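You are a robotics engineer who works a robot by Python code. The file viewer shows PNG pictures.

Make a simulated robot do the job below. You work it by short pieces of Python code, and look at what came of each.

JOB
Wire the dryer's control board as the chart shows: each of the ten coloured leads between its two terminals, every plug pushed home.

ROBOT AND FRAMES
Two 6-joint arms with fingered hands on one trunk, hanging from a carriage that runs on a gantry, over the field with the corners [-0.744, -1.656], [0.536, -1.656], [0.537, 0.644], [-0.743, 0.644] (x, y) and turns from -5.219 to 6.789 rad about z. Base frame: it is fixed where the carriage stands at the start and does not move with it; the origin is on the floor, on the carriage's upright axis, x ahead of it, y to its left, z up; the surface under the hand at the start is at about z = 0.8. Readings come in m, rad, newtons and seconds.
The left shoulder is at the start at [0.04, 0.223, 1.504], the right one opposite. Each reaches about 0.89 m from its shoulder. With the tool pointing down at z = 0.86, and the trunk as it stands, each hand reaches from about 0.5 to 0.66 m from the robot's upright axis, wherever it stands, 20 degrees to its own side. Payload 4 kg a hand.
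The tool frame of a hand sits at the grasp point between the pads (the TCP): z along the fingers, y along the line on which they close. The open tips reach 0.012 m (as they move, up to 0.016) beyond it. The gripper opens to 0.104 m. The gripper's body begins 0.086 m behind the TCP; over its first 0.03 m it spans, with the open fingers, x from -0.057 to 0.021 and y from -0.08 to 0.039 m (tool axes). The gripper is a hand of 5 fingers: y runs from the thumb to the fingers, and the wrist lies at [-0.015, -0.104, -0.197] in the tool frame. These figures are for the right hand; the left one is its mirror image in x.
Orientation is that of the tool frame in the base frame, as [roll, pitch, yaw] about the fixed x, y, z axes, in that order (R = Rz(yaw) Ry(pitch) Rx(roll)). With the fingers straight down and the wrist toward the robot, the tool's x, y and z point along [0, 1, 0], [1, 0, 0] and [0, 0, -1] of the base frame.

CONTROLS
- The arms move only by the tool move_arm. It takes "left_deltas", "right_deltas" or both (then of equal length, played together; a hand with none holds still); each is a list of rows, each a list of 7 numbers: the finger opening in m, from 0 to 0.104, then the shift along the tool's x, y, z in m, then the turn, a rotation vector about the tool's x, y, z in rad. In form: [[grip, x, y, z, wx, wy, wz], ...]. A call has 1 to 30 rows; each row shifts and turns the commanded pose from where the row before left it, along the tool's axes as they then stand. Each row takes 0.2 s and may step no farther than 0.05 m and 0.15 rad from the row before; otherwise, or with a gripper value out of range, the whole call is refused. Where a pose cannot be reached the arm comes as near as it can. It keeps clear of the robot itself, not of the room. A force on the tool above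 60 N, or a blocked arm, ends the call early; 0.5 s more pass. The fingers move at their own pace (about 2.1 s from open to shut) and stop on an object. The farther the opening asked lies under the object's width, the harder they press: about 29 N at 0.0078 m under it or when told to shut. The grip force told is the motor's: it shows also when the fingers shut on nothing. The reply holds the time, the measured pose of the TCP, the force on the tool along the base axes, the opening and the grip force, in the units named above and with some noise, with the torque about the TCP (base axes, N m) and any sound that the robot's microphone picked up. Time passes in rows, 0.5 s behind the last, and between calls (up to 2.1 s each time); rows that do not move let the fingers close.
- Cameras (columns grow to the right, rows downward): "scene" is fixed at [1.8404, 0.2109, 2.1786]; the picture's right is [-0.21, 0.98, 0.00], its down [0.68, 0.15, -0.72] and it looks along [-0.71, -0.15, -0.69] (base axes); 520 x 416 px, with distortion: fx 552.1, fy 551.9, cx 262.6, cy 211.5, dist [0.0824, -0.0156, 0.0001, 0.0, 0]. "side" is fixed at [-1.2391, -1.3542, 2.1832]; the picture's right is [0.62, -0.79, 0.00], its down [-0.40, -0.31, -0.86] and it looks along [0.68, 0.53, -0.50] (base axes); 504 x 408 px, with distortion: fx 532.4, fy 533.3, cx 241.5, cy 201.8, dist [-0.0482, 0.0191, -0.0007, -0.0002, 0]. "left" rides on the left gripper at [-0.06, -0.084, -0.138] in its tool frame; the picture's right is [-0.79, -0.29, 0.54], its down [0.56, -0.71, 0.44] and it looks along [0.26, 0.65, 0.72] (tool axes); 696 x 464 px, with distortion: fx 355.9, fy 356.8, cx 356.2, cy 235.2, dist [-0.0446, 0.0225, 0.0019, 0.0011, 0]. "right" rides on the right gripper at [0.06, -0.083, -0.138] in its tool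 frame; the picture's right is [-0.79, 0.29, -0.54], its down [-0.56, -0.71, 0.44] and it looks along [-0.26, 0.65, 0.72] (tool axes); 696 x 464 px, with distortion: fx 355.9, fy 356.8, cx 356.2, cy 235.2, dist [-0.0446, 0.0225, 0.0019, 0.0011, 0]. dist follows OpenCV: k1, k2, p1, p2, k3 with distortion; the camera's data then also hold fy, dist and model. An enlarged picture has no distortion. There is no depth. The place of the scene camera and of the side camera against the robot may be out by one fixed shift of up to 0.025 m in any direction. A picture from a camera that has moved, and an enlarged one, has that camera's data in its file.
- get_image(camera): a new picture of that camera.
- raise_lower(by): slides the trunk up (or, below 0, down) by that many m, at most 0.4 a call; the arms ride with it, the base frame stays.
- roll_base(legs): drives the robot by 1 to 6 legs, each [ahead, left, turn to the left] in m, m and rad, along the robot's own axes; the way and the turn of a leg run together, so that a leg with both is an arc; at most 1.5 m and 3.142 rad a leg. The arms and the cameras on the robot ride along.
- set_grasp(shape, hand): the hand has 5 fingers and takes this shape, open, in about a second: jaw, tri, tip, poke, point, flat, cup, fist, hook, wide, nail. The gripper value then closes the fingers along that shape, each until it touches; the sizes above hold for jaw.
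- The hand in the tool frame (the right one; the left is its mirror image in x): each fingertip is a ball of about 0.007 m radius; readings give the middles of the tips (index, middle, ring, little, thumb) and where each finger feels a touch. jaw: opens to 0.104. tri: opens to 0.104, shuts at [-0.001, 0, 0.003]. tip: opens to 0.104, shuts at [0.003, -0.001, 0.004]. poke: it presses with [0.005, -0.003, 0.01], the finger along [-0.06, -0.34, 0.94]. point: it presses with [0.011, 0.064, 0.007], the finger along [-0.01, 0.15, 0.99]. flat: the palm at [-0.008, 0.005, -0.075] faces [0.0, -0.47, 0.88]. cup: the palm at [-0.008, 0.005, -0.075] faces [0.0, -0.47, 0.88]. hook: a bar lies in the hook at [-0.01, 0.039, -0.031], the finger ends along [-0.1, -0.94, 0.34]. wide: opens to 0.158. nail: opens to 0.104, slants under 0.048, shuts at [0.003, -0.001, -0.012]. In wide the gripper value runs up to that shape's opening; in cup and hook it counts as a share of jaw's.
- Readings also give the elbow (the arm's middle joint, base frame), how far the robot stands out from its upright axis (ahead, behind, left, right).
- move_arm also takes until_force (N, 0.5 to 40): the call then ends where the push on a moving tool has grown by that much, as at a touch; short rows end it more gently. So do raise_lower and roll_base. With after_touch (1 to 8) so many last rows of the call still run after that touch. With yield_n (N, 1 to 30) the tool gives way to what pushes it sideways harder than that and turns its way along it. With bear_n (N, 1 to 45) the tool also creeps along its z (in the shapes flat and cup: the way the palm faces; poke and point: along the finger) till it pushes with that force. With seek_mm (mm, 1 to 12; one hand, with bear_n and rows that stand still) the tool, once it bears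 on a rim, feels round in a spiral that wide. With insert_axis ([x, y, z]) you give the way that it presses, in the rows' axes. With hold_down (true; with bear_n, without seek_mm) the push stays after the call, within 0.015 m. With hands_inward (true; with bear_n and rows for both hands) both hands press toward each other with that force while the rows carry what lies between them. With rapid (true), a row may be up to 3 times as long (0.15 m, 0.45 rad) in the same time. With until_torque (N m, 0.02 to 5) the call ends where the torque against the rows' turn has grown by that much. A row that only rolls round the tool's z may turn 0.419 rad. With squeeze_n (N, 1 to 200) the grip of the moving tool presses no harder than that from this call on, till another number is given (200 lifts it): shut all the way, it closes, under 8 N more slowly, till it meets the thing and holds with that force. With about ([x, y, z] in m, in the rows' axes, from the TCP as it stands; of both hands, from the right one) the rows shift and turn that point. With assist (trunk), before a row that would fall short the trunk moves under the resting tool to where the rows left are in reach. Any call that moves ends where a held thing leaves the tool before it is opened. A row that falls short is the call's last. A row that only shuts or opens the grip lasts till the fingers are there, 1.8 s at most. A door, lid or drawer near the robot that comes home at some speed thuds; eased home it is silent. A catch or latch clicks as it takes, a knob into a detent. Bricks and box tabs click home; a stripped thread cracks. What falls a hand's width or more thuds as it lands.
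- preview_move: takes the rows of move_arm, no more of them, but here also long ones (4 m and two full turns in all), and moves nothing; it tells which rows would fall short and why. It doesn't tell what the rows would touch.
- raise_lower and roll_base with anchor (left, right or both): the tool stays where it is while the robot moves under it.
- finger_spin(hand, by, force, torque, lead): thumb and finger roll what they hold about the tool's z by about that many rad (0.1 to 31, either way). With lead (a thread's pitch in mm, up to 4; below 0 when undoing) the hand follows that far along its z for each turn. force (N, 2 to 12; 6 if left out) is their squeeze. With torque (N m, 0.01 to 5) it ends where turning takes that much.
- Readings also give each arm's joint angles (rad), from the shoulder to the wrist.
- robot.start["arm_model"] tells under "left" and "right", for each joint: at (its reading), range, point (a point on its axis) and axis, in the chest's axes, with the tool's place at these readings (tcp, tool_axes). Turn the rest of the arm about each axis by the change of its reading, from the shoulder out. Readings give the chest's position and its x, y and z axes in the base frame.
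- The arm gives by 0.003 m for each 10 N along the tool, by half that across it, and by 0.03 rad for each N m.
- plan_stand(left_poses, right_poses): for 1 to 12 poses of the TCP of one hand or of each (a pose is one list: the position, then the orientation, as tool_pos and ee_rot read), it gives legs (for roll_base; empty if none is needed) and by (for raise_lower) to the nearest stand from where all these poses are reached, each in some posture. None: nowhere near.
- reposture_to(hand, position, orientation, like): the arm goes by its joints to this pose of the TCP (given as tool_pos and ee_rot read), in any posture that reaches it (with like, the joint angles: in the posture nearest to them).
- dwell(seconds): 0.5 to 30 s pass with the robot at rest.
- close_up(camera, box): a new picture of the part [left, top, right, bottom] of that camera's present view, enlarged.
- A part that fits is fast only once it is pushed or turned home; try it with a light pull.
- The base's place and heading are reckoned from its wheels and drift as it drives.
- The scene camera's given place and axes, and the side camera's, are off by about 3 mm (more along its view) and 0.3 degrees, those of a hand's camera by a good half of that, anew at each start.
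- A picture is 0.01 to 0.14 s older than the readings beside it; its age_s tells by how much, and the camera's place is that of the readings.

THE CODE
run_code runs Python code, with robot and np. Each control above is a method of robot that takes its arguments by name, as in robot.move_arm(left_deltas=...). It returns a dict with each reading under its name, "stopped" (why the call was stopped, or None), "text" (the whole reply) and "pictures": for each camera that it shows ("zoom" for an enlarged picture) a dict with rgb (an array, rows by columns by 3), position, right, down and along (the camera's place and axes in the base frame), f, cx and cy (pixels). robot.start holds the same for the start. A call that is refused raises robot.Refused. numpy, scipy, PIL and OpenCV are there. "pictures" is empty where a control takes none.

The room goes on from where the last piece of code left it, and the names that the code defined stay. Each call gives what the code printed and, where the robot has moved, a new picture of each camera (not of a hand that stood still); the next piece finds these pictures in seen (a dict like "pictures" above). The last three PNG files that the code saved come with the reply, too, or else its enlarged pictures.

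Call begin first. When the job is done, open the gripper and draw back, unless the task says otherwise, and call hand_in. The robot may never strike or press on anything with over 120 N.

Request:
begin()

```text
The code runs in /workdir/runs/start0.
time_s: 0.0
left_tool_pos: [0.5399, 0.3124, 1.1282]
left_ee_rot: [-3.141, 0.0, 1.57]
left_wrist_force: [-0.6, 0.1, 0.2]
left_ft_torque: [0.0, -0.01, 0.01]
left_gripper_width: 0.1037
left_grasp_force: 0.2
left_shape: jaw
left_fingertips: [[-0.0112, 0.0583, 0.0027], [0.0107, 0.0586, 0.0042], [0.0314, 0.0593, 0.0004], [0.0544, 0.0551, -0.0184], [-0.0002, -0.0591, 0.002]]
left_joint angles: [0.258, 0.147, 0.0, 1.883, 0.136, -1.494, 0.045]
left_elbow: [0.1555, 0.2709, 1.181]
right_tool_pos: [0.624, -0.1481, 1.0345]
right_ee_rot: [3.141, 0.001, 1.571]
right_wrist_force: [-0.2, 0.4, -0.6]
right_ft_torque: [0.01, 0.01, 0.02]
right_gripper_width: 0.1039
right_grasp_force: 0.0
right_shape: jaw
right_fingertips: [[0.0103, 0.0581, 0.0035], [-0.0093, 0.0593, 0.0038], [-0.0314, 0.0589, -0.0003], [-0.0555, 0.0553, -0.0176], [-0.0001, -0.0582, 0.0017]]
right_joint angles: [0.431, -0.265, 0.0, 1.269, -0.298, -1.068, 0.089]
right_elbow: [0.2056, -0.1347, 1.2134]
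trunk travel left (down, up): [-0.757, 0.043]
robot x, y, heading: [0.0005, 0.0013, 0.003]
stands out: [0.7, 0.094, 0.374, 0.291]
chest position: [-0.0, 0.0, 1.5039]
chest axes: [[1.0, 0.0, 0.0], [0.0, 1.0, 0.0], [0.0, 0.0, 1.0]]
at 0 s; pictures: scene, right, left, side
```

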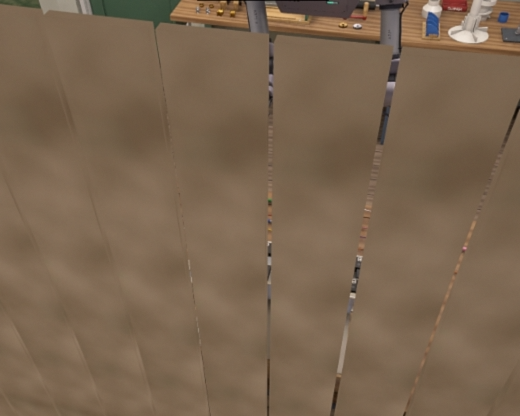

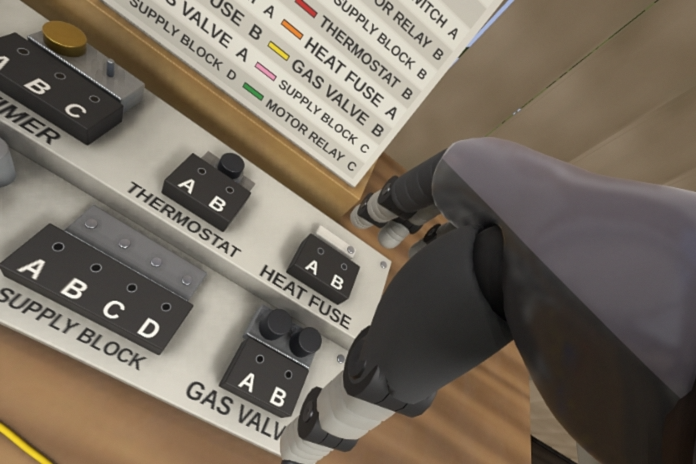

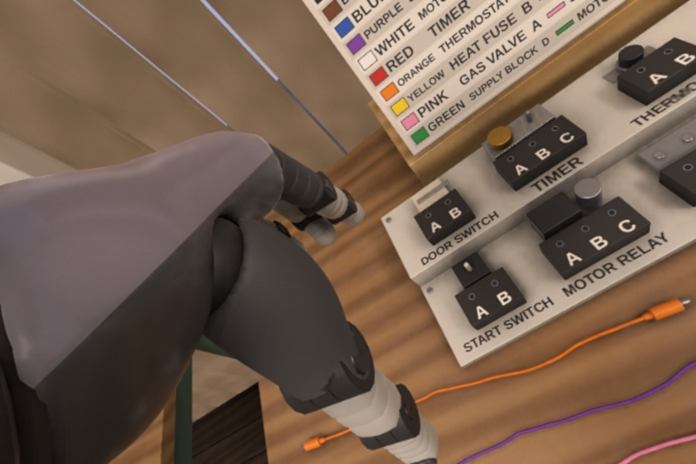

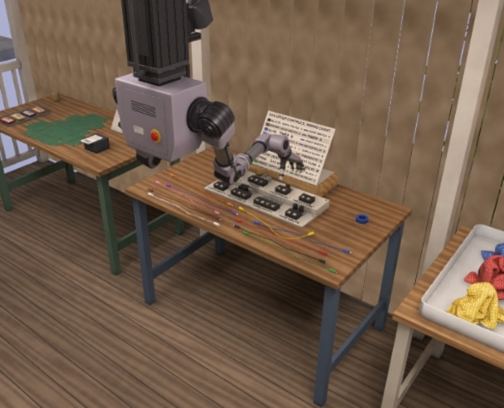

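```python
import numpy as np, json
from PIL import Image
print(robot.start.keys())
print(robot.start['arm_model'])
for k,p in robot.start['pictures'].items():
    print(k,{a:b for a,b in p.items() if a!='rgb'})
r=robot.close_up(camera='side',box=[130,140,370,300])
r=robot.close_up(camera='side',box=[250,100,350,190])
```

```text
dict_keys(['stopped', 'text', 'time_s', 'left_tool_pos', 'left_ee_rot', 'left_wrist_force', 'left_ft_torque', 'left_gripper_width', 'left_grasp_force', 'left_shape', 'left_fingertips', 'left_joint angles', 'left_elbow', 'right_tool_pos', 'right_ee_rot', 'right_wrist_force', 'right_ft_torque', 'right_gripper_width', 'right_grasp_force', 'right_shape', 'right_fingertips', 'right_joint angles', 'right_elbow', 'trunk travel left (down, up)', 'robot x, y, heading', 'stands out', 'chest position', 'chest axes', 'pictures', 'arm_model'])
{'left': {'at': [0.25901, 0.14678, 0.0, 1.88356, 0.13648, -1.49348, 0.0452], 'range': [[-1.15192, 2.96706], [-0.40143, 2.56563], [0.0, 0.0], [0.03491, 2.51327], [-2.86234, 2.86234], [-2.00713, 2.00713], [-3.00197, 3.00197]], 'point': [[0.04, 0.1524, 0.0], [0.04, 0.223, 0.0], [0.0662, 0.2381, -0.0987], [0.1564, 0.2733, -0.3213], [0.2559, 0.2731, -0.2933], [0.435, 0.3262, -0.1786], [0.4681, 0.3262, -0.2226]], 'axis': [[0.0, -1.0, 0.0], [0.9667, 0.0, 0.2561], [0.0, 0.0, 0.0], [0.0375, -0.9892, -0.1414], [-0.8418, 0.045, -0.5378], [-0.0361, -0.999, -0.0271], [-0.602, 0.0001, 0.7985]], 'slides': [False, False, False, False, False, False, False], 'tcp': [0.5395, 0.3111, -0.3759], 'tool_axes': [[0.0001, 1.0, -0.0001], [1.0, -0.0001, 0.0002], [0.0002, -0.0001, -1.0]]}, 'right': {'at': [0.43179, -0.26599, 0.0, 1.26973, -0.2981, -1.06744, 0.08988], 'range': [[-1.15192, 2.96706], [-0.40143, 2.56563], [0.0, 0.0], [0.03491, 2.51327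], [-2.86234, 2.86234], [-2.00713, 2.00713], [-3.00197, 3.00197]], 'point': [[0.04, -0.1523, 0.0], [0.04, -0.223, 0.0], [0.0817, -0.1959, -0.0904], [0.2064, -0.1325, -0.2889], [0.3075, -0.1172, -0.3042], [0.5193, -0.1632, -0.2714], [0.5524, -0.1632, -0.3153]], 'axis': [[0.0, -1.0, 0.0], [-0.9082, 0.0, -0.4185], [0.0, 0.0, 0.0], [0.11, -0.9648, -0.2387], [0.9871, 0.078, 0.1397], [0.071, -0.996, 0.054], [0.6018, -0.0004, -0.7987]], 'slides': [False, False, False, False, False, False, False], 'tcp': [0.6237, -0.1483, -0.4687], 'tool_axes': [[0.0007, 1.0, 0.0], [1.0, -0.0007, 0.0], [0.0, 0.0, -1.0]]}}
scene {'position': array([1.8404, 0.2109, 2.1786]), 'right': array([-0.2124,  0.9772,  0.    ]), 'down': array([ 0.6753,  0.1468, -0.7228]), 'along': array([-0.7063, -0.1535, -0.691 ]), 'f': 552.1, 'cx': 262.6, 'cy': 211.5, 'fy': 551.9, 'dist': array([ 0.0824, -0.0156,  0.0001,  0.    ,  0.    ]), 'model': 'radial', 'age_s': 0.089}
right {'position': array([ 0.5412, -0.0878,  1.1726]), 'right': array([ 0.2883, -0.7887,  0.543 ]), 'down': array([-0.7059, -0.5582, -0.4359]), 'along': array([ 0.6469, -0.2576, -0.7177]), 'f': 355.9, 'cx': 356.2, 'cy': 235.2, 'fy': 356.8, 'dist': array([-0.0446,  0.0225,  0.0019,  0.0011,  0.    ]), 'model': 'radial', 'age_s': 0.055}
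left {'position': array([0.4563, 0.2517, 1.265 ]), 'right': array([-0.2876, -0.7893, -0.5425]), 'down': array([-0.7065,  0.5573, -0.4362]), 'along': array([ 0.6467,  0.2578, -0.7179]), 'f': 355.9, 'cx': 356.2, 'cy': 235.2, 'fy': 356.8, 'dist': array([-0.0446,  0.0225,  0.0019,  0.0011,  0.    ]), 'model': 'radial', 'age_s': 0.031}
side {'position': array([-1.2391, -1.3542,  2.1832]), 'right': array([ 0.6183, -0.7859,  0.    ]), 'down': array([-0.396 , -0.3116, -0.8637]), 'along': array([ 0.6788,  0.5341, -0.5039]), 'f': 532.4, 'cx': 241.5, 'cy': 201.8, 'fy': 533.3, 'dist': array([-0.0482,  0.0191, -0.0007, -0.0002,  0.    ]), 'model': 'radial', 'age_s': 0.061}
at 0 s; pictures: 002_zoom.png, 003_zoom.png
```

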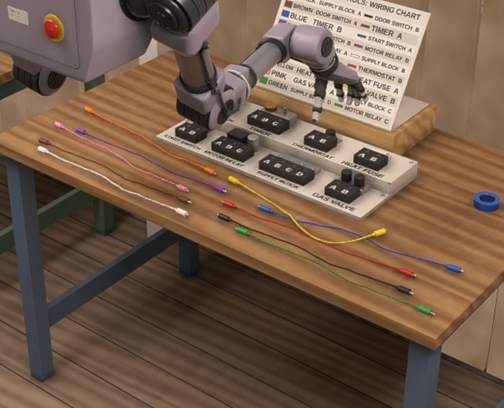

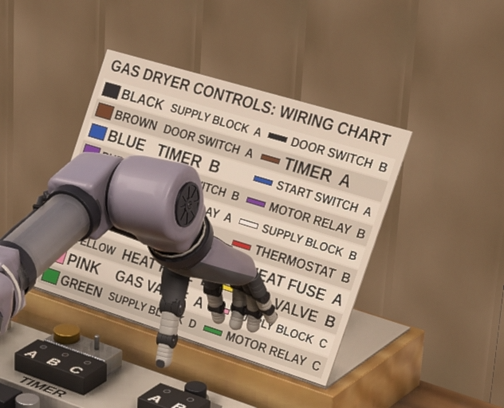

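```python
import time
r=robot.close_up(camera='left',box=[620,270,696,340])
r=robot.close_up(camera='right',box=[150,140,270,240])
r=robot.close_up(camera='left',box=[280,0,696,200])
```

```text
at 0 s; pictures: 004_zoom.png, 005_zoom.png, 006_zoom.png
```

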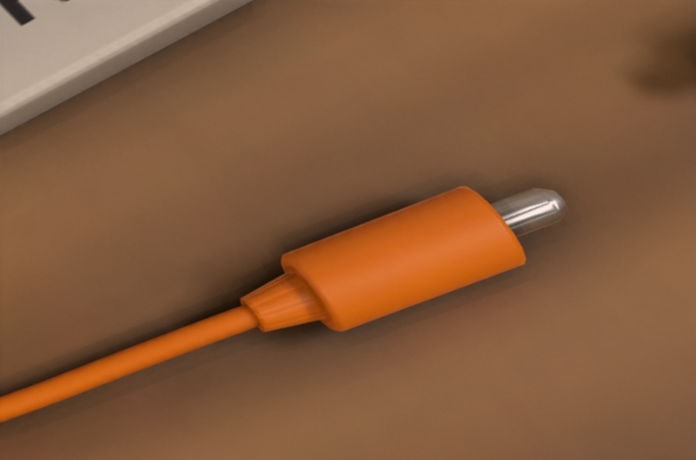

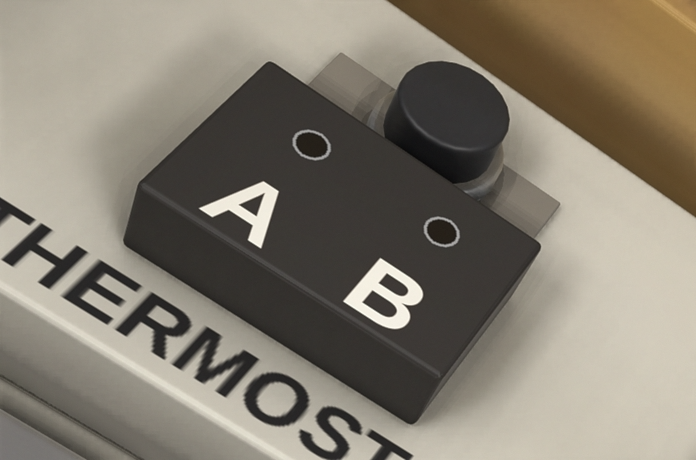

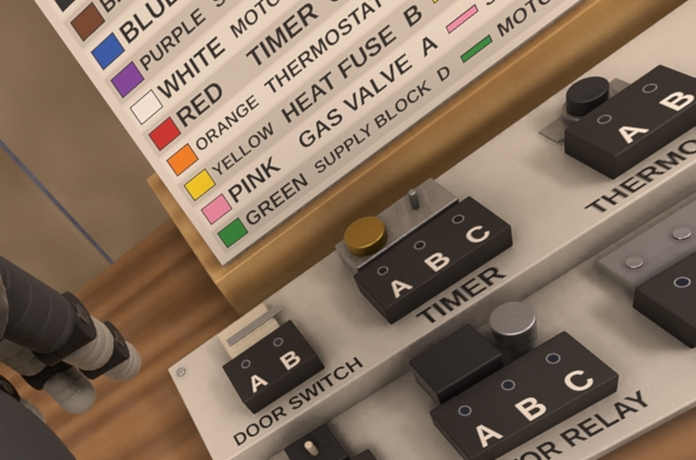

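```python
lib = r'''
import numpy as np, cv2, pickle, os
from PIL import Image, ImageDraw
from scipy.spatial.transform import Rotation as Rot
np.set_printoptions(precision=4, suppress=True, linewidth=170)
S={}   # last readings
GRIP={'left':0.104,'right':0.104}
def upd(r):
    for k,v in r.items():
        if k not in('pictures',): S[k]=v
    return r
def rpy2R(e): return Rot.from_euler('xyz',e).as_matrix()
def R2rpy(R): return Rot.from_matrix(R).as_euler('xyz')
def pose(h): return np.array(S[h+'_tool_pos'],float), rpy2R(S[h+'_ee_rot'])
def rv(v): return Rot.from_rotvec(np.array(v,float)).as_matrix()
def Rx(a): return rv([np.radians(a),0,0])
def Ry(a): return rv([0,np.radians(a),0])
def Rz(a): return rv([0,0,np.radians(a)])
RD=np.array([[0,1,0],[1,0,0],[0,0,-1.]])
def unit(v):
    v=np.array(v,float); return v/np.linalg.norm(v)
def mkrows(p0,R0,p1,R1,g,step=0.03,astep=0.12,n=None):
    d=np.array(p1)-p0; w=Rot.from_matrix(R0.T@R1).as_rotvec()
    if n is None: n=max(1,int(np.ceil(max(np.linalg.norm(d)/step,np.linalg.norm(w)/astep))))
    rows=[];R=R0.copy()
    for i in range(n):
        rows.append([float(g)]+list(map(float,R.T@d/n))+list(map(float,w/n))); R=R@rv(w/n)
    return rows
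def st(h):
    p,R=pose(h)
    print(h,'p',p,'rpy',np.array(S[h+'_ee_rot']),'F',S[h+'_wrist_force'],'w',S[h+'_gripper_width'],'gf',S[h+'_grasp_force'],'stop',S.get('stopped'),'t',S['time_s'])
def mv(h,rows,**k):
    r=None
    for i in range(0,len(rows),30):
        r=upd(robot.move_arm(**{h+'_deltas':rows[i:i+30]},**k))
        GRIP[h]=rows[min(i+29,len(rows)-1)][0]
        if r['stopped']: break
    return r
def goto(h,p=None,R=None,g=None,step=0.03,astep=0.12,**k):
    p0,R0=pose(h)
    if p is None:p=p0
    if R is None:R=R0
    if g is None:g=GRIP[h]
    return mv(h,mkrows(p0,R0,p,R,g,step,astep),**k)
def prev(h,p,R):
    p0,R0=pose(h)
    rows=mkrows(p0,R0,p,R,GRIP[h],0.05,0.15)
    if len(rows)>30: rows=mkrows(p0,R0,p,R,GRIP[h],n=30)
    return robot.preview_move(**{h+'_deltas':rows})['text']
def camK(c):
    return np.array([[c['f'],0,c['cx']],[0,c.get('fy',c['f']),c['cy']],[0,0,1.]]), np.array(c.get('dist',np.zeros(5)),float)
def camR(c):
    M=np.array([c['right'],c['down'],c['along']],float).T
    u,s,v=np.linalg.svd(M); return u@v
def ray(c,uv):
    K,D=camK(c)
    x=cv2.undistortPoints(np.array([[uv]],float),K,D)[0,0]
    return np.array(c['position'],float), unit(camR(c)@np.array([x[0],x[1],1]))
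def proj(c,P):
    K,D=camK(c); P=np.atleast_2d(np.array(P,float))
    X=(P-c['position'])@camR(c)
    return cv2.projectPoints(X,np.zeros(3),np.zeros(3),K,D)[0][:,0].squeeze()
def onz(c,uv,z):
    o,d=ray(c,uv); return o+d*(z-o[2])/d[2]
def tri(obs):
    A=np.zeros((3,3));b=np.zeros(3);L=[]
    for c,uv in obs:
        o,d=ray(c,uv); M=np.eye(3)-np.outer(d,d); A+=M;b+=M@o;L.append((o,M))
    P=np.linalg.solve(A,b)
    return P,np.array([np.linalg.norm(M@(P-o)) for o,M in L])
def img(cam):
    r=robot.get_image(camera=cam); upd(r); return r['pictures'][cam]
def zoom(cam,box):
    r=robot.close_up(camera=cam,box=[int(round(b)) for b in box]); upd(r); return r['pictures']['zoom']
def save(a,name):
    Image.fromarray(np.asarray(a).astype(np.uint8)).save(name)
'''
open('lib1.py','w').write(lib)
exec(lib)
upd(robot.start)
P0=robot.start['pictures']
for h in ('left','right'):
    r=upd(robot.set_grasp(shape='tip',hand=h))
print(r['text'])
p,R=pose('right')
print(prev('right',[0.54,-0.25,1.15],RD))
r=goto('right',[0.54,-0.25,1.15],RD)
print(r['text'])
z=zoom('side',[250,100,350,190])
```

```text
time_s: 1.8
left_tool_pos: [0.5399, 0.3124, 1.1283]
left_ee_rot: [-3.141, 0.0, 1.57]
left_wrist_force: [0.6, -0.2, 0.3]
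left_ft_torque: [-0.01, 0.03, -0.02]
left_gripper_width: 0.099
left_grasp_force: 0.0
left_shape: tip
left_fingertips: [[-0.0111, 0.0566, 0.0026], [0.0094, -0.0049, -0.0465], [0.0261, -0.0068, -0.0546], [0.0414, -0.0106, -0.0614], [0.0007, -0.0603, 0.0016]]
left_joint angles: [0.258, 0.147, 0.0, 1.883, 0.136, -1.494, 0.045]
left_elbow: [0.1555, 0.2709, 1.181]
right_tool_pos: [0.624, -0.1481, 1.0346]
right_ee_rot: [3.141, 0.001, 1.569]
right_wrist_force: [0.4, 0.0, 0.5]
right_ft_torque: [-0.02, 0.0, 0.0]
right_gripper_width: 0.099
right_grasp_force: 0.1
right_shape: tip
right_fingertips: [[0.0108, 0.0571, 0.0027], [-0.0099, -0.0029, -0.0419], [-0.0265, -0.007, -0.0497], [-0.0413, -0.0112, -0.0556], [-0.0001, -0.0582, 0.0017]]
right_joint angles: [0.431, -0.265, 0.0, 1.271, -0.298, -1.068, 0.091]
right_elbow: [0.2056, -0.1347, 1.2134]
trunk travel left (down, up): [-0.757, 0.043]
robot x, y, heading: [0.0005, 0.0013, 0.003]
stands out: [0.69, 0.094, 0.373, 0.291]
chest position: [-0.0, 0.0, 1.5039]
chest axes: [[1.0, 0.0, 0.0], [0.0, 1.0, 0.0], [0.0, 0.0, 1.0]]
right hand would fall short: row 1, 2, 3, 4 (row 1: the arm would meet the robot's body; short by 0.043 m and 0.0 rad; another posture of the arm reaches the last pose; with assist the robot looks for a place from which the rows are in reach)
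right fingertips at the last pose, as now bent (base frame): [[0.597, -0.239, 1.148], [0.537, -0.26, 1.193], [0.533, -0.276, 1.201], [0.529, -0.292, 1.207], [0.481, -0.25, 1.149]]
time_s: 2.1
left_tool_pos: [0.5399, 0.3124, 1.1283]
left_ee_rot: [-3.141, 0.0, 1.57]
left_wrist_force: [0.5, -0.6, -0.1]
left_ft_torque: [-0.01, 0.0, -0.01]
left_gripper_width: 0.099
left_grasp_force: 0.1
left_shape: tip
left_fingertips: [[-0.0111, 0.0566, 0.0026], [0.0094, -0.0049, -0.0465], [0.0261, -0.0068, -0.0546], [0.0414, -0.0106, -0.0614], [0.0007, -0.0603, 0.0016]]
left_joint angles: [0.258, 0.147, 0.0, 1.883, 0.136, -1.494, 0.045]
left_elbow: [0.1555, 0.2709, 1.181]
right_tool_pos: [0.624, -0.148, 1.0345]
right_ee_rot: [3.141, 0.001, 1.571]
right_wrist_force: [0.2, 0.4, 0.1]
right_ft_torque: [0.0, 0.02, 0.01]
right_gripper_width: 0.1039
right_grasp_force: 0.0
right_shape: tip
right_fingertips: [[0.011, 0.0576, 0.0035], [-0.01, -0.0034, -0.0469], [-0.0264, -0.0082, -0.0553], [-0.0419, -0.009, -0.0615], [-0.0003, -0.0597, 0.0018]]
right_joint angles: [0.431, -0.265, 0.0, 1.269, -0.298, -1.068, 0.089]
right_elbow: [0.2063, -0.1301, 1.2136]
right hand out of reach, approached as far as the arm can: row 1 (row 1: the arm would meet the robot's body; short by 0.03 m and 0.0 rad)
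right joints allow a turn about the tool's z of: [0.0, -1.571]
trunk travel left (down, up): [-0.757, 0.043]
robot x, y, heading: [0.0005, 0.0013, 0.003]
stands out: [0.691, 0.094, 0.373, 0.291]
chest position: [-0.0, 0.0, 1.5039]
chest axes: [[1.0, 0.0, 0.0], [0.0, 1.0, 0.0], [0.0, 0.0, 1.0]]
at 2 s; pictures: scene, left, side, 011_zoom.png
```

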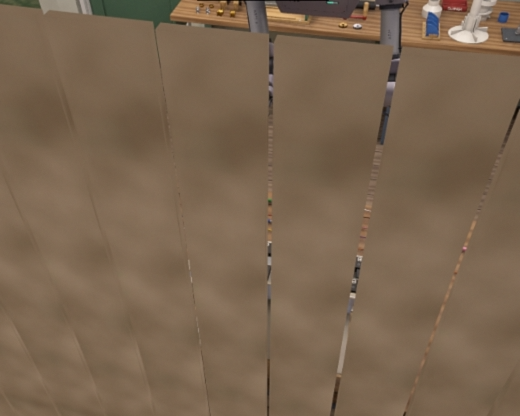

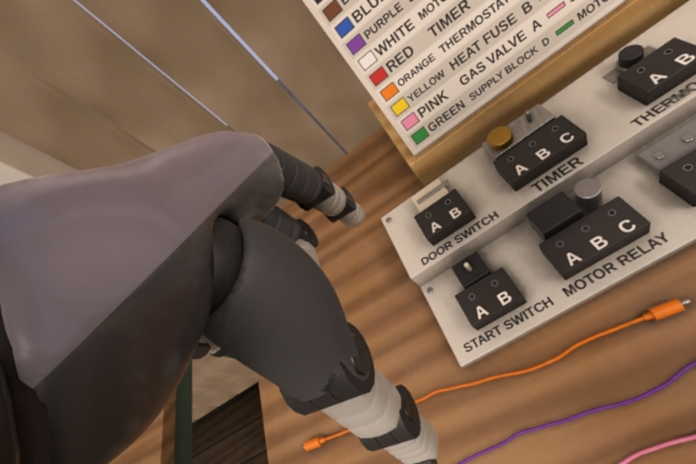

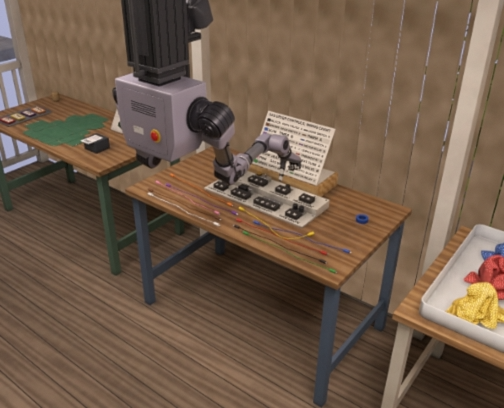

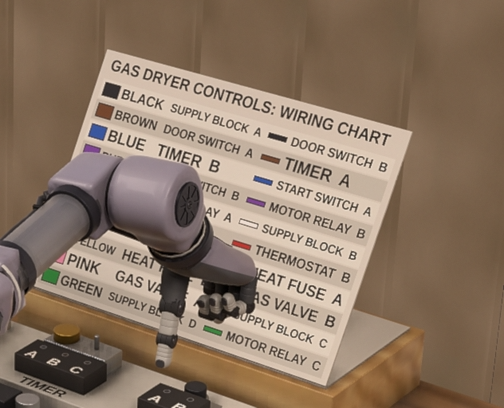

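```python
lib2 = r'''
AM=robot.start['arm_model']
JI=[0,1,3,4,5,6]
def fk(h,q,full=False):
    m=AM[h]; R=np.eye(3); t=np.zeros(3); ax=[];pt=[]
    for i in range(7):
        a=np.array(m['axis'][i],float); p=np.array(m['point'][i],float)
        ax.append(R@a); pt.append(R@p+t)
        if i==2: continue
        Ri=cv2.Rodrigues(unit(a)*(q[i]-m['at'][i]))[0]
        t=R@(p-Ri@p)+t; R=R@Ri
    P=R@np.array(m['tcp'])+t; Rt=R@np.array(m['tool_axes']).T
    if full: return P,Rt,np.array(ax),np.array(pt)
    return P,Rt
def ik(h,P,Rt,q0,it=60):
    q=np.array(q0,float); rg=np.array(AM[h]['range'])
    for k in range(it):
        p,R,ax,pt=fk(h,q,True)
        e=np.r_[P-p,0.3*cv2.Rodrigues(Rt@R.T)[0].ravel()]
        if np.linalg.norm(e)<2e-4: return q,True
        J=np.array([np.r_[np.cross(ax[i],p-pt[i]),0.3*ax[i]] for i in JI]).T
        dq=J.T@np.linalg.solve(J@J.T+1e-4*np.eye(6),e)
        m=np.abs(dq).max()
        if m>0.4:dq*=0.4/m
        q[JI]+=dq; q=np.clip(q,rg[:,0],rg[:,1])
    return q,False
def chest():
    return np.array(S['chest position'],float), np.array(S['chest axes'],float).T
def ikw(h,P,Rt,q0=None,ch=None):
    c,C=ch if ch is not None else chest()
    if q0 is None:q0=S[h+'_joint angles']
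    return ik(h,C.T@(np.array(P)-c),C.T@Rt,q0)
def allik(h,P,Rt,ch=None,n=20):
    rg=np.array(AM[h]['range']); out=[]; rs=np.random.RandomState(0)
    for k in range(n):
        q,ok=ikw(h,P,Rt,rs.uniform(rg[:,0],rg[:,1]),ch)
        if ok and not any(np.abs(q-o).max()<0.05 for o in out): out.append(q)
    return out
'''
open('lib2.py','w').write(lib2); exec(lib2)
for h in('left','right'):
    print(fk(h,S[h+'_joint angles']))
for tgt in ([0.624,-0.25,1.0345],[0.624,-0.3,1.1],[0.64,-0.2,1.05],[0.55,-0.35,1.15]):
    print(tgt,allik('right',tgt,RD))
    print(prev('right',tgt,RD))
# rough layout from the two hand pictures
for nm,ul,ur in [('thermoA',(640,70),(203,171)),('timerC',(554,131),(92,99))]:
    print(nm,tri([(P0['left'],ul),(P0['right'],ur)]))
```

```text
(array([ 0.539 ,  0.3114, -0.3766]), array([[-0.0001,  1.    , -0.0019],
       [ 1.    ,  0.0001,  0.0006],
       [ 0.0006, -0.0019, -1.    ]]))
(array([ 0.6231, -0.1489, -0.4696]), array([[ 0.0003,  1.    , -0.0021],
       [ 1.    , -0.0003, -0.0014],
       [-0.0015, -0.0021, -1.    ]]))
[0.624, -0.25, 1.0345] [array([ 0.4269, -0.0461,  0.    ,  1.3311, -0.0502, -1.1124,  0.0122])]
every row is in reach
right fingertips at the last pose, as now bent (base frame): [[0.682, -0.24, 1.031], [0.62, -0.261, 1.081], [0.616, -0.277, 1.089], [0.614, -0.293, 1.095], [0.564, -0.251, 1.032]]
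[0.624, -0.3, 1.1] [array([ 0.4679,  0.0733,  0.    ,  1.482 ,  0.0747, -1.3043, -0.0067])]
every row is in reach
right fingertips at the last pose, as now bent (base frame): [[0.682, -0.29, 1.097], [0.62, -0.311, 1.147], [0.616, -0.327, 1.155], [0.614, -0.343, 1.161], [0.564, -0.301, 1.098]]
[0.64, -0.2, 1.05] [array([ 0.4824, -0.1529,  0.    ,  1.275 , -0.1681, -1.1154,  0.0495])]
every row is in reach
right fingertips at the last pose, as now bent (base frame): [[0.698, -0.19, 1.047], [0.636, -0.211, 1.097], [0.632, -0.227, 1.105], [0.63, -0.243, 1.111], [0.58, -0.201, 1.048]]
[0.55, -0.35, 1.15] [array([ 0.306 ,  0.2834,  0.    ,  1.8616,  0.2672, -1.5111,  0.0803]), array([-1.0535,  2.4702,  0.    ,  1.7415, -0.2912, -0.2825,  2.7546])]
every row is in reach
right fingertips at the last pose, as now bent (base frame): [[0.608, -0.34, 1.147], [0.546, -0.361, 1.197], [0.542, -0.377, 1.205], [0.54, -0.393, 1.211], [0.49, -0.351, 1.148]]
thermoA (array([ 0.7709, -0.0217,  0.8641]), array([0.0003, 0.0003]))
timerC (array([0.7684, 0.0933, 0.8632]), array([0.0001, 0.0001]))
at 2 s; pictures: scene, side
```

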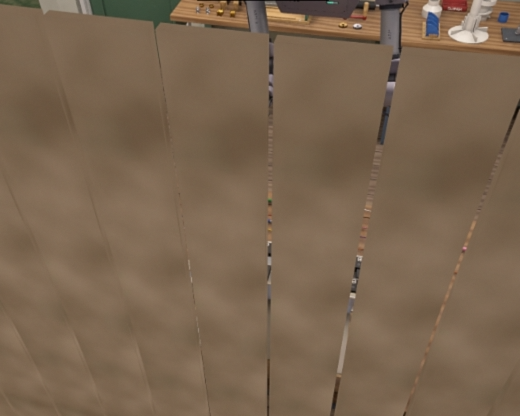

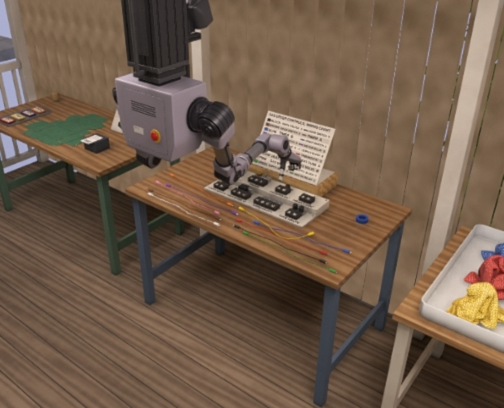

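```python
r=goto('right',[0.55,-0.35,1.15],RD); st('right')
z=zoom('side',[255,105,345,185])
z=zoom('side',[220,190,360,290])
z=zoom('side',[135,165,245,240])
```

```text
right p [ 0.5499 -0.3497  1.1492] rpy [3.141 0.001 1.571] F [0.2, 0.0, -0.6] w 0.1039 gf 0.1 stop None t 4.4
at 4 s; pictures: scene, right, side, 019_zoom.png, 020_zoom.png, 021_zoom.png
```

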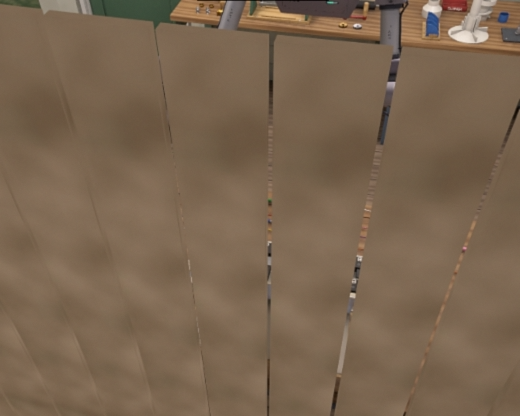

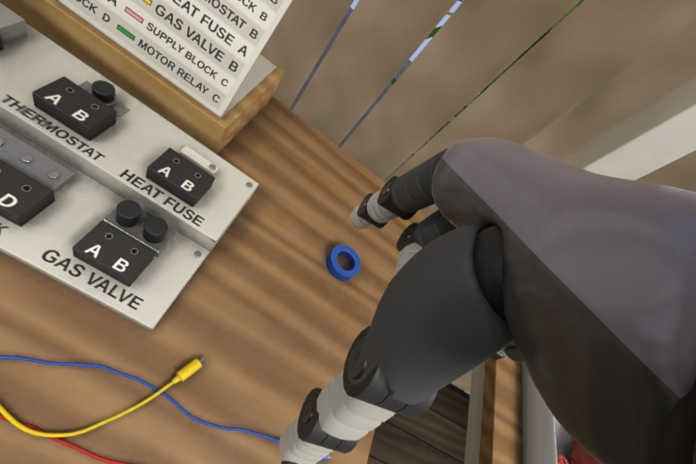

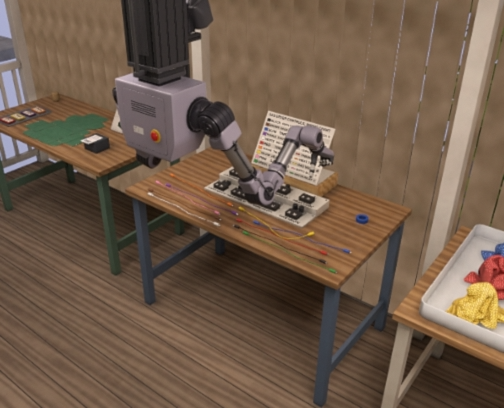

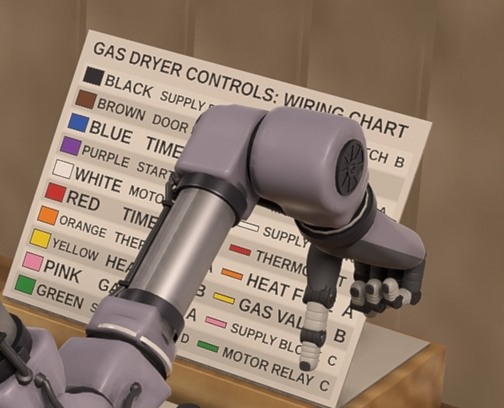

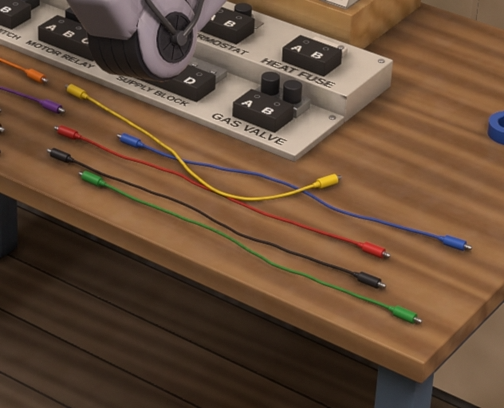

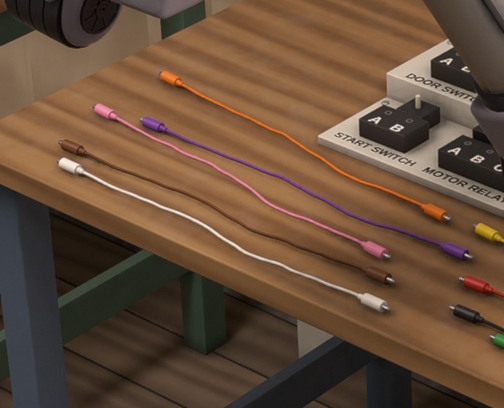

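```python
z=zoom('right',[150,140,230,220])
print({a:b for a,b in z.items() if a!='rgb'}, z['rgb'].shape)
print({a:b for a,b in seen['right'].items() if a!='rgb'})
def ortho(c,x0,x1,y0,y1,z,res=0.001):
    xs=np.arange(x1,x0,-res); ys=np.arange(y1,y0,-res)
    X,Y=np.meshgrid(xs,ys,indexing='ij')
    P=np.c_[X.ravel(),Y.ravel(),np.full(X.size,z)]
    Xc=(P-c['position'])@camR(c)
    K,D=camK(c)
    x=Xc[:,0]/Xc[:,2];y=Xc[:,1]/Xc[:,2];r2=x*x+y*y
    k=1+D[0]*r2+D[1]*r2*r2
    xd=x*k+2*D[2]*x*y+D[3]*(r2+2*x*x); yd=y*k+D[2]*(r2+2*y*y)+2*D[3]*x*y
    u=K[0,0]*xd+K[0,2];v=K[1,1]*yd+K[1,2]
    u[(Xc[:,2]<=0)|(r2>3)]=-10
    return cv2.remap(np.ascontiguousarray(c['rgb']).astype(np.uint8),u.reshape(X.shape).astype(np.float32),v.reshape(X.shape).astype(np.float32),cv2.INTER_CUBIC)
def grid(a,x1,y1,res,stp=0.1):
    im=Image.fromarray(a);d=ImageDraw.Draw(im);H,W=a.shape[:2]
    for x in np.arange(np.floor(x1/stp)*stp,x1-H*res,-stp):
        r=(x1-x)/res; d.line([(0,r),(8,r)],fill=(0,255,255)); d.text((10,r-5),'%.2f'%x,fill=(0,255,255))
        for y in np.arange(np.floor(y1/stp)*stp,y1-W*res,-stp):
            c=(y1-y)/res; d.line([(c-3,r),(c+3,r)],fill=(0,255,255));d.line([(c,r-3),(c,r+3)],fill=(0,255,255))
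    for y in np.arange(np.floor(y1/stp)*stp,y1-W*res,-stp):
        c=(y1-y)/res; d.text((c-12,2),'%.2f'%y,fill=(0,255,255))
    return np.array(im)
save(grid(ortho(seen['side'],0.25,1.1,-0.65,0.65,0.805,0.00125),1.1,0.65,0.00125),'o1.png')
save(grid(ortho(P0['left'],0.35,1.0,-0.2,0.5,0.805,0.001),1.0,0.5,0.001),'o2.png')
```

```text
{'position': array([ 0.4674, -0.2888,  1.2862]), 'right': array([ 0.2898, -0.7882,  0.543 ]), 'down': array([-0.7065, -0.5589, -0.4342]), 'along': array([ 0.6457, -0.2578, -0.7187]), 'f': 2007.5, 'cx': 1298.4, 'cy': 546.4, 'age_s': 0.035} (460, 696, 3)
{'position': array([ 0.4674, -0.2888,  1.2862]), 'right': array([ 0.2898, -0.7882,  0.543 ]), 'down': array([-0.7065, -0.5589, -0.4342]), 'along': array([ 0.6457, -0.2578, -0.7187]), 'f': 355.9, 'cx': 356.2, 'cy': 235.2, 'fy': 356.8, 'dist': array([-0.0446,  0.0225,  0.0019,  0.0011,  0.    ]), 'model': 'radial', 'age_s': 0.035}
at 4 s; pictures: o1.png, o2.png
```

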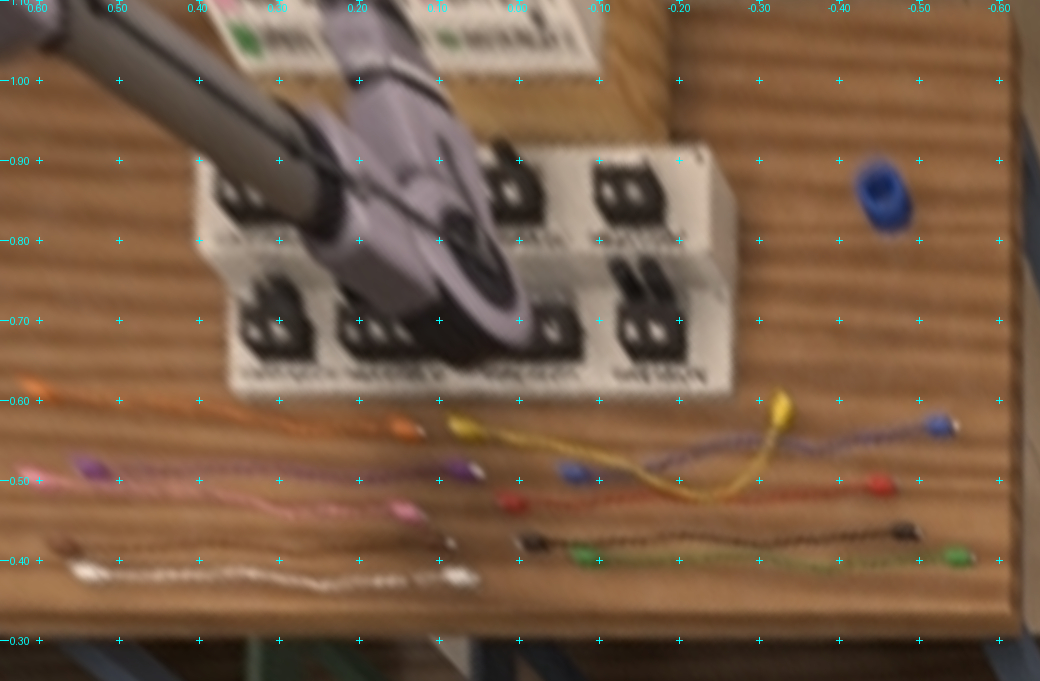

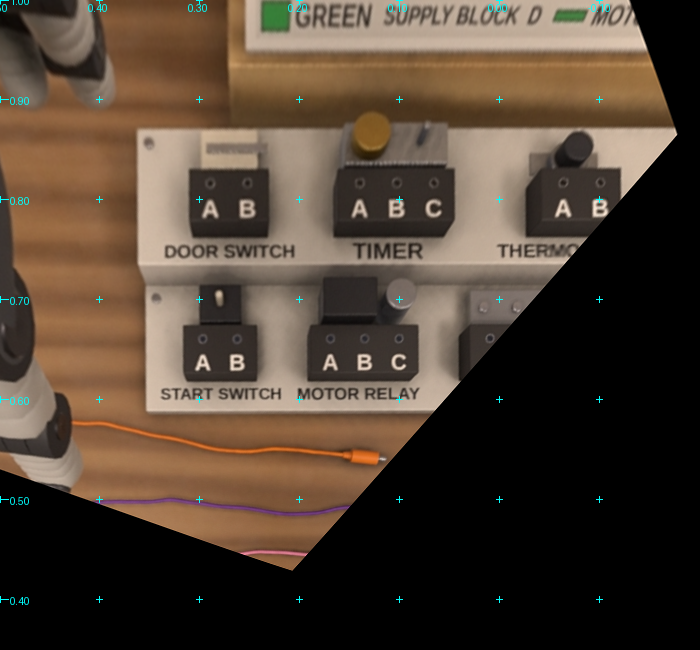

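```python
import inspect
lib3 = r'''
def ortho(c,x0,x1,y0,y1,z,res=0.001):
    xs=np.arange(x1,x0,-res); ys=np.arange(y1,y0,-res)
    X,Y=np.meshgrid(xs,ys,indexing='ij')
    P=np.c_[X.ravel(),Y.ravel(),np.full(X.size,z)]
    Xc=(P-c['position'])@camR(c)
    K,D=camK(c)
    x=Xc[:,0]/Xc[:,2];y=Xc[:,1]/Xc[:,2];r2=x*x+y*y
    k=1+D[0]*r2+D[1]*r2*r2
    xd=x*k+2*D[2]*x*y+D[3]*(r2+2*x*x); yd=y*k+D[2]*(r2+2*y*y)+2*D[3]*x*y
    u=K[0,0]*xd+K[0,2];v=K[1,1]*yd+K[1,2]
    u[(Xc[:,2]<=0)|(r2>3)]=-10
    return cv2.remap(np.ascontiguousarray(c['rgb']).astype(np.uint8),u.reshape(X.shape).astype(np.float32),v.reshape(X.shape).astype(np.float32),cv2.INTER_CUBIC)
def grid(a,x1,y1,res,stp=0.1):
    im=Image.fromarray(a);d=ImageDraw.Draw(im);H,W=a.shape[:2]
    for x in np.arange(np.floor(x1/stp)*stp,x1-H*res,-stp):
        r=(x1-x)/res; d.line([(0,r),(8,r)],fill=(0,255,255)); d.text((10,r-5),'%.2f'%x,fill=(0,255,255))
        for y in np.arange(np.floor(y1/stp)*stp,y1-W*res,-stp):
            c=(y1-y)/res; d.line([(c-3,r),(c+3,r)],fill=(0,255,255));d.line([(c,r-3),(c,r+3)],fill=(0,255,255))
    for y in np.arange(np.floor(y1/stp)*stp,y1-W*res,-stp):
        c=(y1-y)/res; d.text((c-12,2),'%.2f'%y,fill=(0,255,255))
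    return np.array(im)
def zoomat(c,cam,P,half=0.03,minw=100):
    # enlarged picture about the point P; c = a present picture of that camera
    uv=proj(c,P); d=(np.array(P)-c['position'])@c['along']
    H,W=c['rgb'].shape[:2]
    w=max(minw,2*half*c['f']/d*1.5); h=w*H/W
    if d<0.02 or not(3<uv[0]<W-3 and 3<uv[1]<H-3): return None
    w=min(w,W);h=min(h,H)
    l=np.clip(uv[0]-w/2,0,W-w); t=np.clip(uv[1]-h/2,0,H-h)
    return zoom(cam,[l,t,l+w,t+h])
def ringtpl(res,r=0.00295,wd=0.00045):
    n=int(0.0052/res); g=np.arange(-n,n+1)*res; D=np.hypot(*np.meshgrid(g,g))
    return (np.exp(-((D-r)/wd)**2)-0.25*(D<r-wd)).astype(np.float32)
def findring(z,P,rad=0.008,res=0.0001):
    m=rad+0.0055
    a=ortho(z,P[0]-m,P[0]+m,P[1]-m,P[1]+m,P[2],res)
    g=cv2.cvtColor(a,cv2.COLOR_RGB2GRAY).astype(np.float32)
    best=None
    for r in (0.0026,0.0028,0.003,0.0032):
        T=ringtpl(res,r); M=cv2.matchTemplate(g,T,cv2.TM_CCOEFF_NORMED)
        _,s,_,loc=cv2.minMaxLoc(M)
        if best is None or s>best[0]: best=(s,loc,r,T.shape[0]//2)
    s,loc,r,n=best
    Q=np.array([P[0]+m-(loc[1]+n)*res,P[1]+m-(loc[0]+n)*res,P[2]])
    return Q,s,r,a
'''
open('lib3.py','w').write(lib3); exec(lib3)
cr=img('right'); cl=img('left')
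print(tri([(P0['right'],(151,306)),(cr,(27,191))]))
print(tri([(P0['right'],(166,306)),(cr,(27,191))]))
print(tri([(P0['right'],(261,359)),(cr,(108,236))]))
print(tri([(P0['right'],(59,247)),(P0['left'],(688,169))]))
print(tri([(P0['right'],(321,252)),(cr,(177,166))]))
save(grid(ortho(P0['left'],0.6,0.85,-0.25,0.35,0.863,0.0006),0.85,0.35,0.0006,0.05),'o1.png')
save(grid(ortho(P0['left'],0.55,0.75,-0.25,0.35,0.833,0.0006),0.75,0.35,0.0006,0.05),'o2.png')
save(np.vstack([grid(ortho(P0['right'],0.7,0.85,-0.25,0.35,0.863,0.0006),0.85,0.35,0.0006,0.05),grid(ortho(P0['right'],0.55,0.75,-0.25,0.35,0.833,0.0006),0.75,0.35,0.0006,0.05)]),'o3.png')
```

```text
(array([ 0.6543, -0.0579,  0.803 ]), array([0.0023, 0.0023]))
(array([ 0.6494, -0.0693,  0.8263]), array([0.0018, 0.0018]))
(array([ 0.6463, -0.1665,  0.8381]), array([0.001, 0.001]))
(array([0.6484, 0.0258, 0.8314]), array([0.0005, 0.0005]))
(array([ 0.769 , -0.1689,  0.8598]), array([0.0027, 0.0027]))
at 4 s; pictures: o1.png, o2.png, o3.png
```

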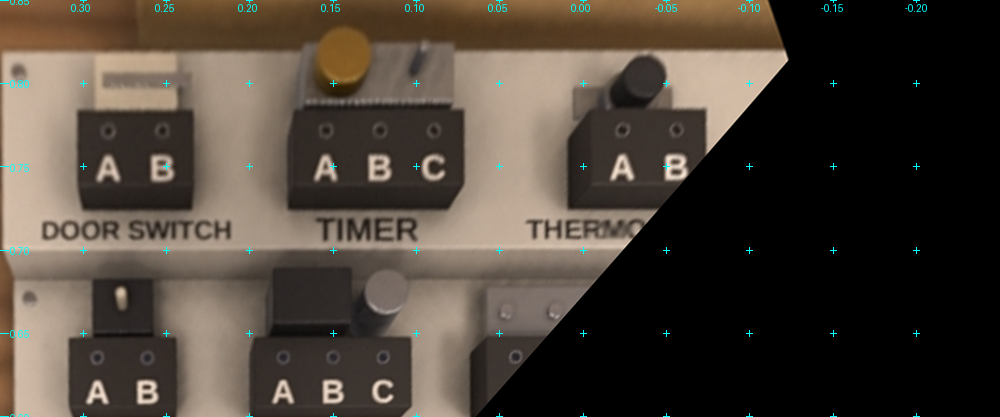

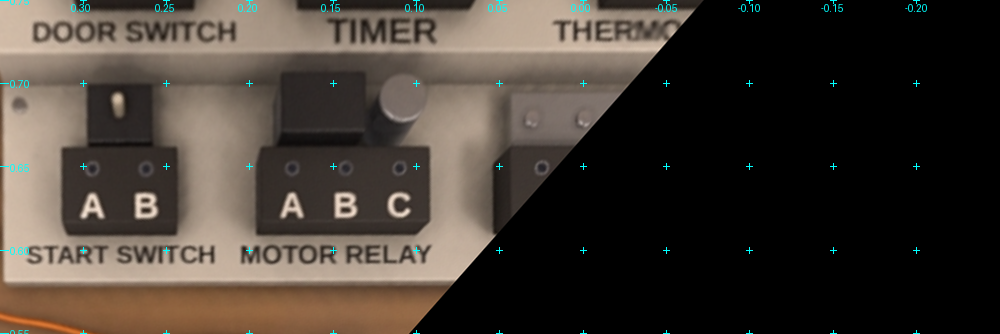

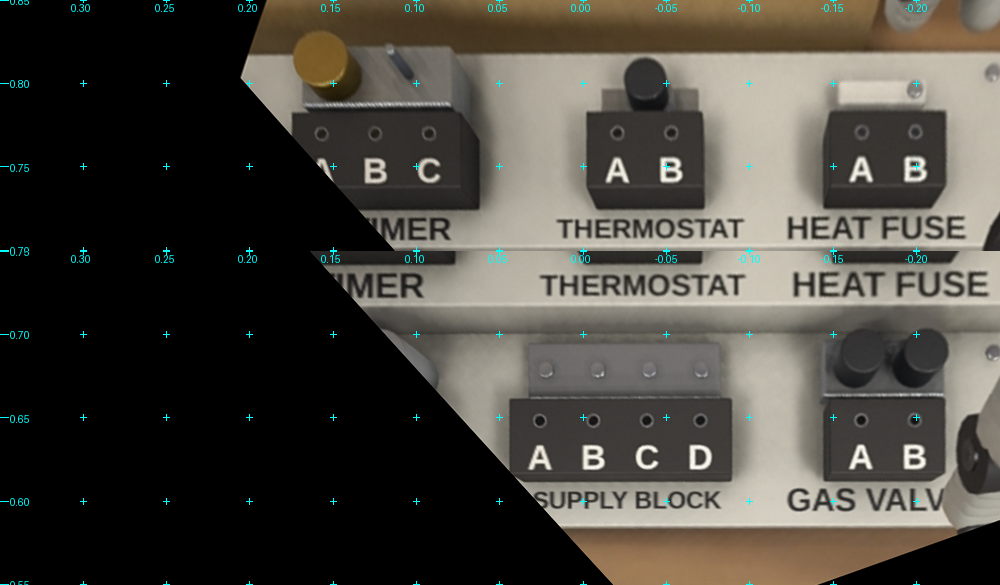

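```python
SOCK={}
for n,y in zip('DoorA DoorB TimerA TimerB TimerC ThermoA ThermoB FuseA FuseB'.split(),[.286,.254,.156,.124,.092,-.022,-.054,-.167,-.199]): SOCK[n]=np.array([0.770,y,0.864])
for n,y in zip('StartA StartB RelayA RelayB RelayC SupA SupB SupC SupD GasA GasB'.split(),[.295,.263,.175,.143,.111,.026,-.006,-.038,-.070,-.167,-.199]): SOCK[n]=np.array([0.648,y,0.834])
def RT(yaw,th): return Rz(yaw)@Rx(th)@RD
I3=np.eye(3)
for yaw,th in [(0,40),(0,-50),(30,-50),(45,-50),(-20,40),(20,40)]:
  print('yaw,th',yaw,th)
  for cz in (1.5,1.35):
    for x in (0.4,0.5,0.6):
      s=''
      for y in (-0.45,-0.3,-0.15):
        q,ok=ikw('right',[x,y,0.81 if th>0 else 0.87],RT(yaw,th),[0.3,0.2,0,1.3,0,-1,0],(np.array([0,0,cz]),I3))
        s+=(str(np.round(q[JI],2)) if ok else 'X').ljust(42)
      print(cz,x,s)
```

```text
yaw,th 0 40
1.5 0.4 X                                         [ 0.06  0.37  0.94  1.57 -0.79 -0.76]     [-0.06  0.07  1.2   1.11 -0.66 -0.48]     
1.5 0.5 X                                         X                                         [ 0.31  0.07  0.73  1.23 -0.64 -0.65]     
1.5 0.6 X                                         X                                         X                                         
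1.35 0.4 [-0.12  0.82  1.3   1.83 -0.87 -0.47]     [-0.26  0.54  1.73  1.25 -0.78 -0.03]     [-0.25  0.06  1.86  0.73 -0.94  0.04]     
1.35 0.5 [ 0.32  0.64  0.88  1.57 -1.06 -0.53]     [ 0.08  0.42  1.43  1.17 -0.92 -0.1 ]     [ 0.04  0.04  1.57  0.72 -0.96  0.03]     
1.35 0.6 X                                         [ 0.48  0.32  0.91  1.15 -0.96 -0.31]     [ 0.37  0.04  1.15  0.77 -0.9  -0.06]     
yaw,th 0 -50
1.5 0.4 [-0.13  0.15  1.08 -1.3  -0.59  0.78]     [-0.13 -0.14  1.09 -1.58 -0.73  0.8 ]     [-0.06 -0.39  0.87 -1.89 -0.9   0.97]     
1.5 0.5 [ 0.19  0.14  0.72 -1.41 -0.56  0.86]     [ 0.18 -0.12  0.74 -1.58 -0.75  0.87]     [ 0.34 -0.33  0.38 -1.82 -0.97  1.1 ]     
1.5 0.6 X                                         X                                         X                                         
1.35 0.4 [-0.25  0.15  1.74 -0.79 -0.9   0.1 ]     [-0.25 -0.31  1.7  -1.24 -0.82  0.09]     X                                         
1.35 0.5 [ 0.05  0.11  1.45 -0.79 -0.87  0.06]     [ 0.05 -0.24  1.42 -1.19 -0.89  0.13]     X                                         
1.35 0.6 [ 0.36  0.09  1.03 -0.88 -0.78  0.14]     [ 0.36 -0.18  1.02 -1.2  -0.89  0.27]     X                                         
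yaw,th 30 -50
1.5 0.4 [-0.27  0.43  1.16 -2.14 -0.11  1.6 ]     [-0.29  0.05  1.25 -1.79 -0.22  0.88]     [-0.27 -0.26  1.17 -2.11 -0.35  0.92]     
1.5 0.5 X                                         [-0.01  0.03  0.99 -1.72 -0.22  0.8 ]     [ 0.02 -0.23  0.89 -1.99 -0.39  0.85]     
1.5 0.6 X                                         [ 0.34  0.07  0.55 -2.14 -0.21  1.23]     [ 0.45 -0.17  0.31 -2.19 -0.46  1.18]     
1.35 0.4 [-0.45  0.4   1.86 -0.37 -0.5  -0.23]     [-0.4  -0.2   1.95 -0.52 -0.54 -0.71]     X                                         
1.35 0.5 [-0.13  0.3   1.66 -0.19 -0.58 -0.53]     [-0.11 -0.16  1.71 -0.53 -0.61 -0.66]     X                                         
1.35 0.6 [ 0.19  0.22  1.34 -0.15 -0.54 -0.67]     [ 0.17 -0.11  1.37 -0.58 -0.58 -0.55]     [ 0.19 -0.4   1.19 -1.13 -0.54 -0.22]     
yaw,th 45 -50
1.5 0.4 [-0.31  0.35  1.44  0.7  -0.11 -1.46]     [-0.32 -0.01  1.38 -0.45 -0.02 -0.66]     X                                         
1.5 0.5 [-0.01  0.31  1.2   0.82 -0.2  -1.64]     [-0.05 -0.02  1.2  -0.16 -0.12 -0.96]     [-0.04 -0.13  1.02 -2.23 -0.09  1.02]     
1.5 0.6 [ 0.39  0.29  0.73  1.27 -0.24 -2.18]     X                                         [ 0.32 -0.08  0.61 -2.55 -0.12  1.4 ]     
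1.35 0.4 [-0.53  0.56  1.89 -0.   -0.33 -0.53]     [-0.45 -0.05  2.06 -0.02 -0.58 -1.13]     X                                         
1.35 0.5 [-0.18  0.44  1.73  0.3  -0.51 -0.95]     [-0.16 -0.04  1.83 -0.04 -0.65 -1.11]     X                                         
1.35 0.6 [ 0.16  0.34  1.43  0.4  -0.56 -1.18]     [ 0.13 -0.03  1.52 -0.04 -0.62 -1.09]     [ 0.14 -0.38  1.38 -0.52 -0.51 -0.94]     
yaw,th -20 40
1.5 0.4 X                                         [-0.13  0.3   1.19  1.39 -0.44 -0.37]     [-0.17 -0.04  1.3   0.82 -0.36 -0.1 ]     
1.5 0.5 X                                         [ 0.23  0.26  0.77  1.46 -0.49 -0.54]     [ 0.13 -0.03  0.97  0.87 -0.34 -0.14]     
1.5 0.6 X                                         X                                         X                                         
1.35 0.4 [-0.35  0.81  1.56  1.55 -0.44  0.04]     [-0.38  0.4   1.84  0.75 -0.57  0.47]     [-0.35 -0.13  1.9   0.36 -0.73  0.33]     
1.35 0.5 [ 0.04  0.64  1.28  1.36 -0.66  0.01]     [-0.07  0.32  1.59  0.76 -0.69  0.38]     [-0.07 -0.1   1.65  0.33 -0.74  0.39]     
1.35 0.6 [ 0.52  0.5   0.7   1.33 -0.77 -0.28]     [ 0.27  0.25  1.22  0.79 -0.71  0.23]     [ 0.23 -0.08  1.29  0.35 -0.68  0.4 ]     
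yaw,th 20 40
1.5 0.4 X                                         X                                         [ 0.13  0.12  0.98  1.19 -0.96 -0.77]     
1.5 0.5 X                                         X                                         X                                         
1.5 0.6 X                                         X                                         X                                         
1.35 0.4 [ 0.18  0.73  0.97  1.7  -1.32 -0.77]     [-0.07  0.55  1.53  1.44 -1.12 -0.39]     [-0.1   0.15  1.74  0.97 -1.19 -0.22]     
1.35 0.5 X                                         [ 0.3   0.42  1.13  1.31 -1.24 -0.49]     [ 0.21  0.12  1.38  0.96 -1.2  -0.29]     
1.35 0.6 X                                         X                                         [ 0.63  0.09  0.75  1.01 -1.1  -0.5 ]
at 4 s; pictures: none, as the robot has not moved
```

```python
lib4=r'''
def RT(yaw,th): return Rz(yaw)@Rx(th)@RD
def reach(h,p,R):
    t=prev(h,p,R); return t.startswith('every row'), t.split('\n')[0]
BLK={}
for n in SOCK: BLK.setdefault(n[:-1],[]).append(n)
'''
open('lib4.py','w').write(lib4); exec(lib4)
OBS=[]
def survey(h):
    c=img(h); p,R=pose(h); cnt=[]
    for b,ns in BLK.items():
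        C=np.mean([SOCK[n] for n in ns],0)
        z=zoomat(c,h,C,half=0.016*len(ns)+0.005)
        if z is None: continue
        for n in ns:
            Q,s,r,a=findring(z,SOCK[n],rad=0.006)
            if s>0.55:
                zz={k:v for k,v in z.items() if k!='rgb'}
                OBS.append(dict(h=h,n=n,cam=zz,uv=proj(z,Q),s=s,r=r,Q=Q,p=p,R=R,t=S['time_s'])); cnt.append('%s %.2f'%(n,s))
    print(h,cnt)
survey('right');survey('left')
for p,R in [([0.62,-0.27,1.0],RT(0,0)),([0.62,-0.24,1.0],RT(30,0)),([0.66,-0.18,0.98],RT(25,10)),([0.6,-0.3,1.0],RT(10,25)),([0.58,-0.33,0.98],RT(20,-20))]:
    ok,t=reach('right',p,R); print(p,t)
    if ok:
        goto('right',p,R); survey('right')
st('right')
save(np.zeros((2,2,3)),'n.png')
```

```text
right []
left []
[0.62, -0.27, 1.0] every row is in reach
right []
[0.62, -0.24, 1.0] every row is in reach
right ['SupA 0.55']
[0.66, -0.18, 0.98] every row is in reach
right []
[0.6, -0.3, 1.0] every row is in reach
right ['DoorA 0.57', 'DoorB 0.56', 'TimerA 0.58', 'TimerB 0.58', 'TimerC 0.57', 'RelayB 0.61', 'RelayC 0.60', 'SupA 0.62', 'SupB 0.61', 'SupC 0.60', 'SupD 0.59']
[0.58, -0.33, 0.98] every row is in reach
right []
right p [ 0.5776 -0.3303  0.9796] rpy [-3.14   0.348  1.925] F [0.1, -0.6, -0.2] w 0.1039 gf 0.0 stop None t 12.0
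at 12 s; pictures: scene, right, side
```

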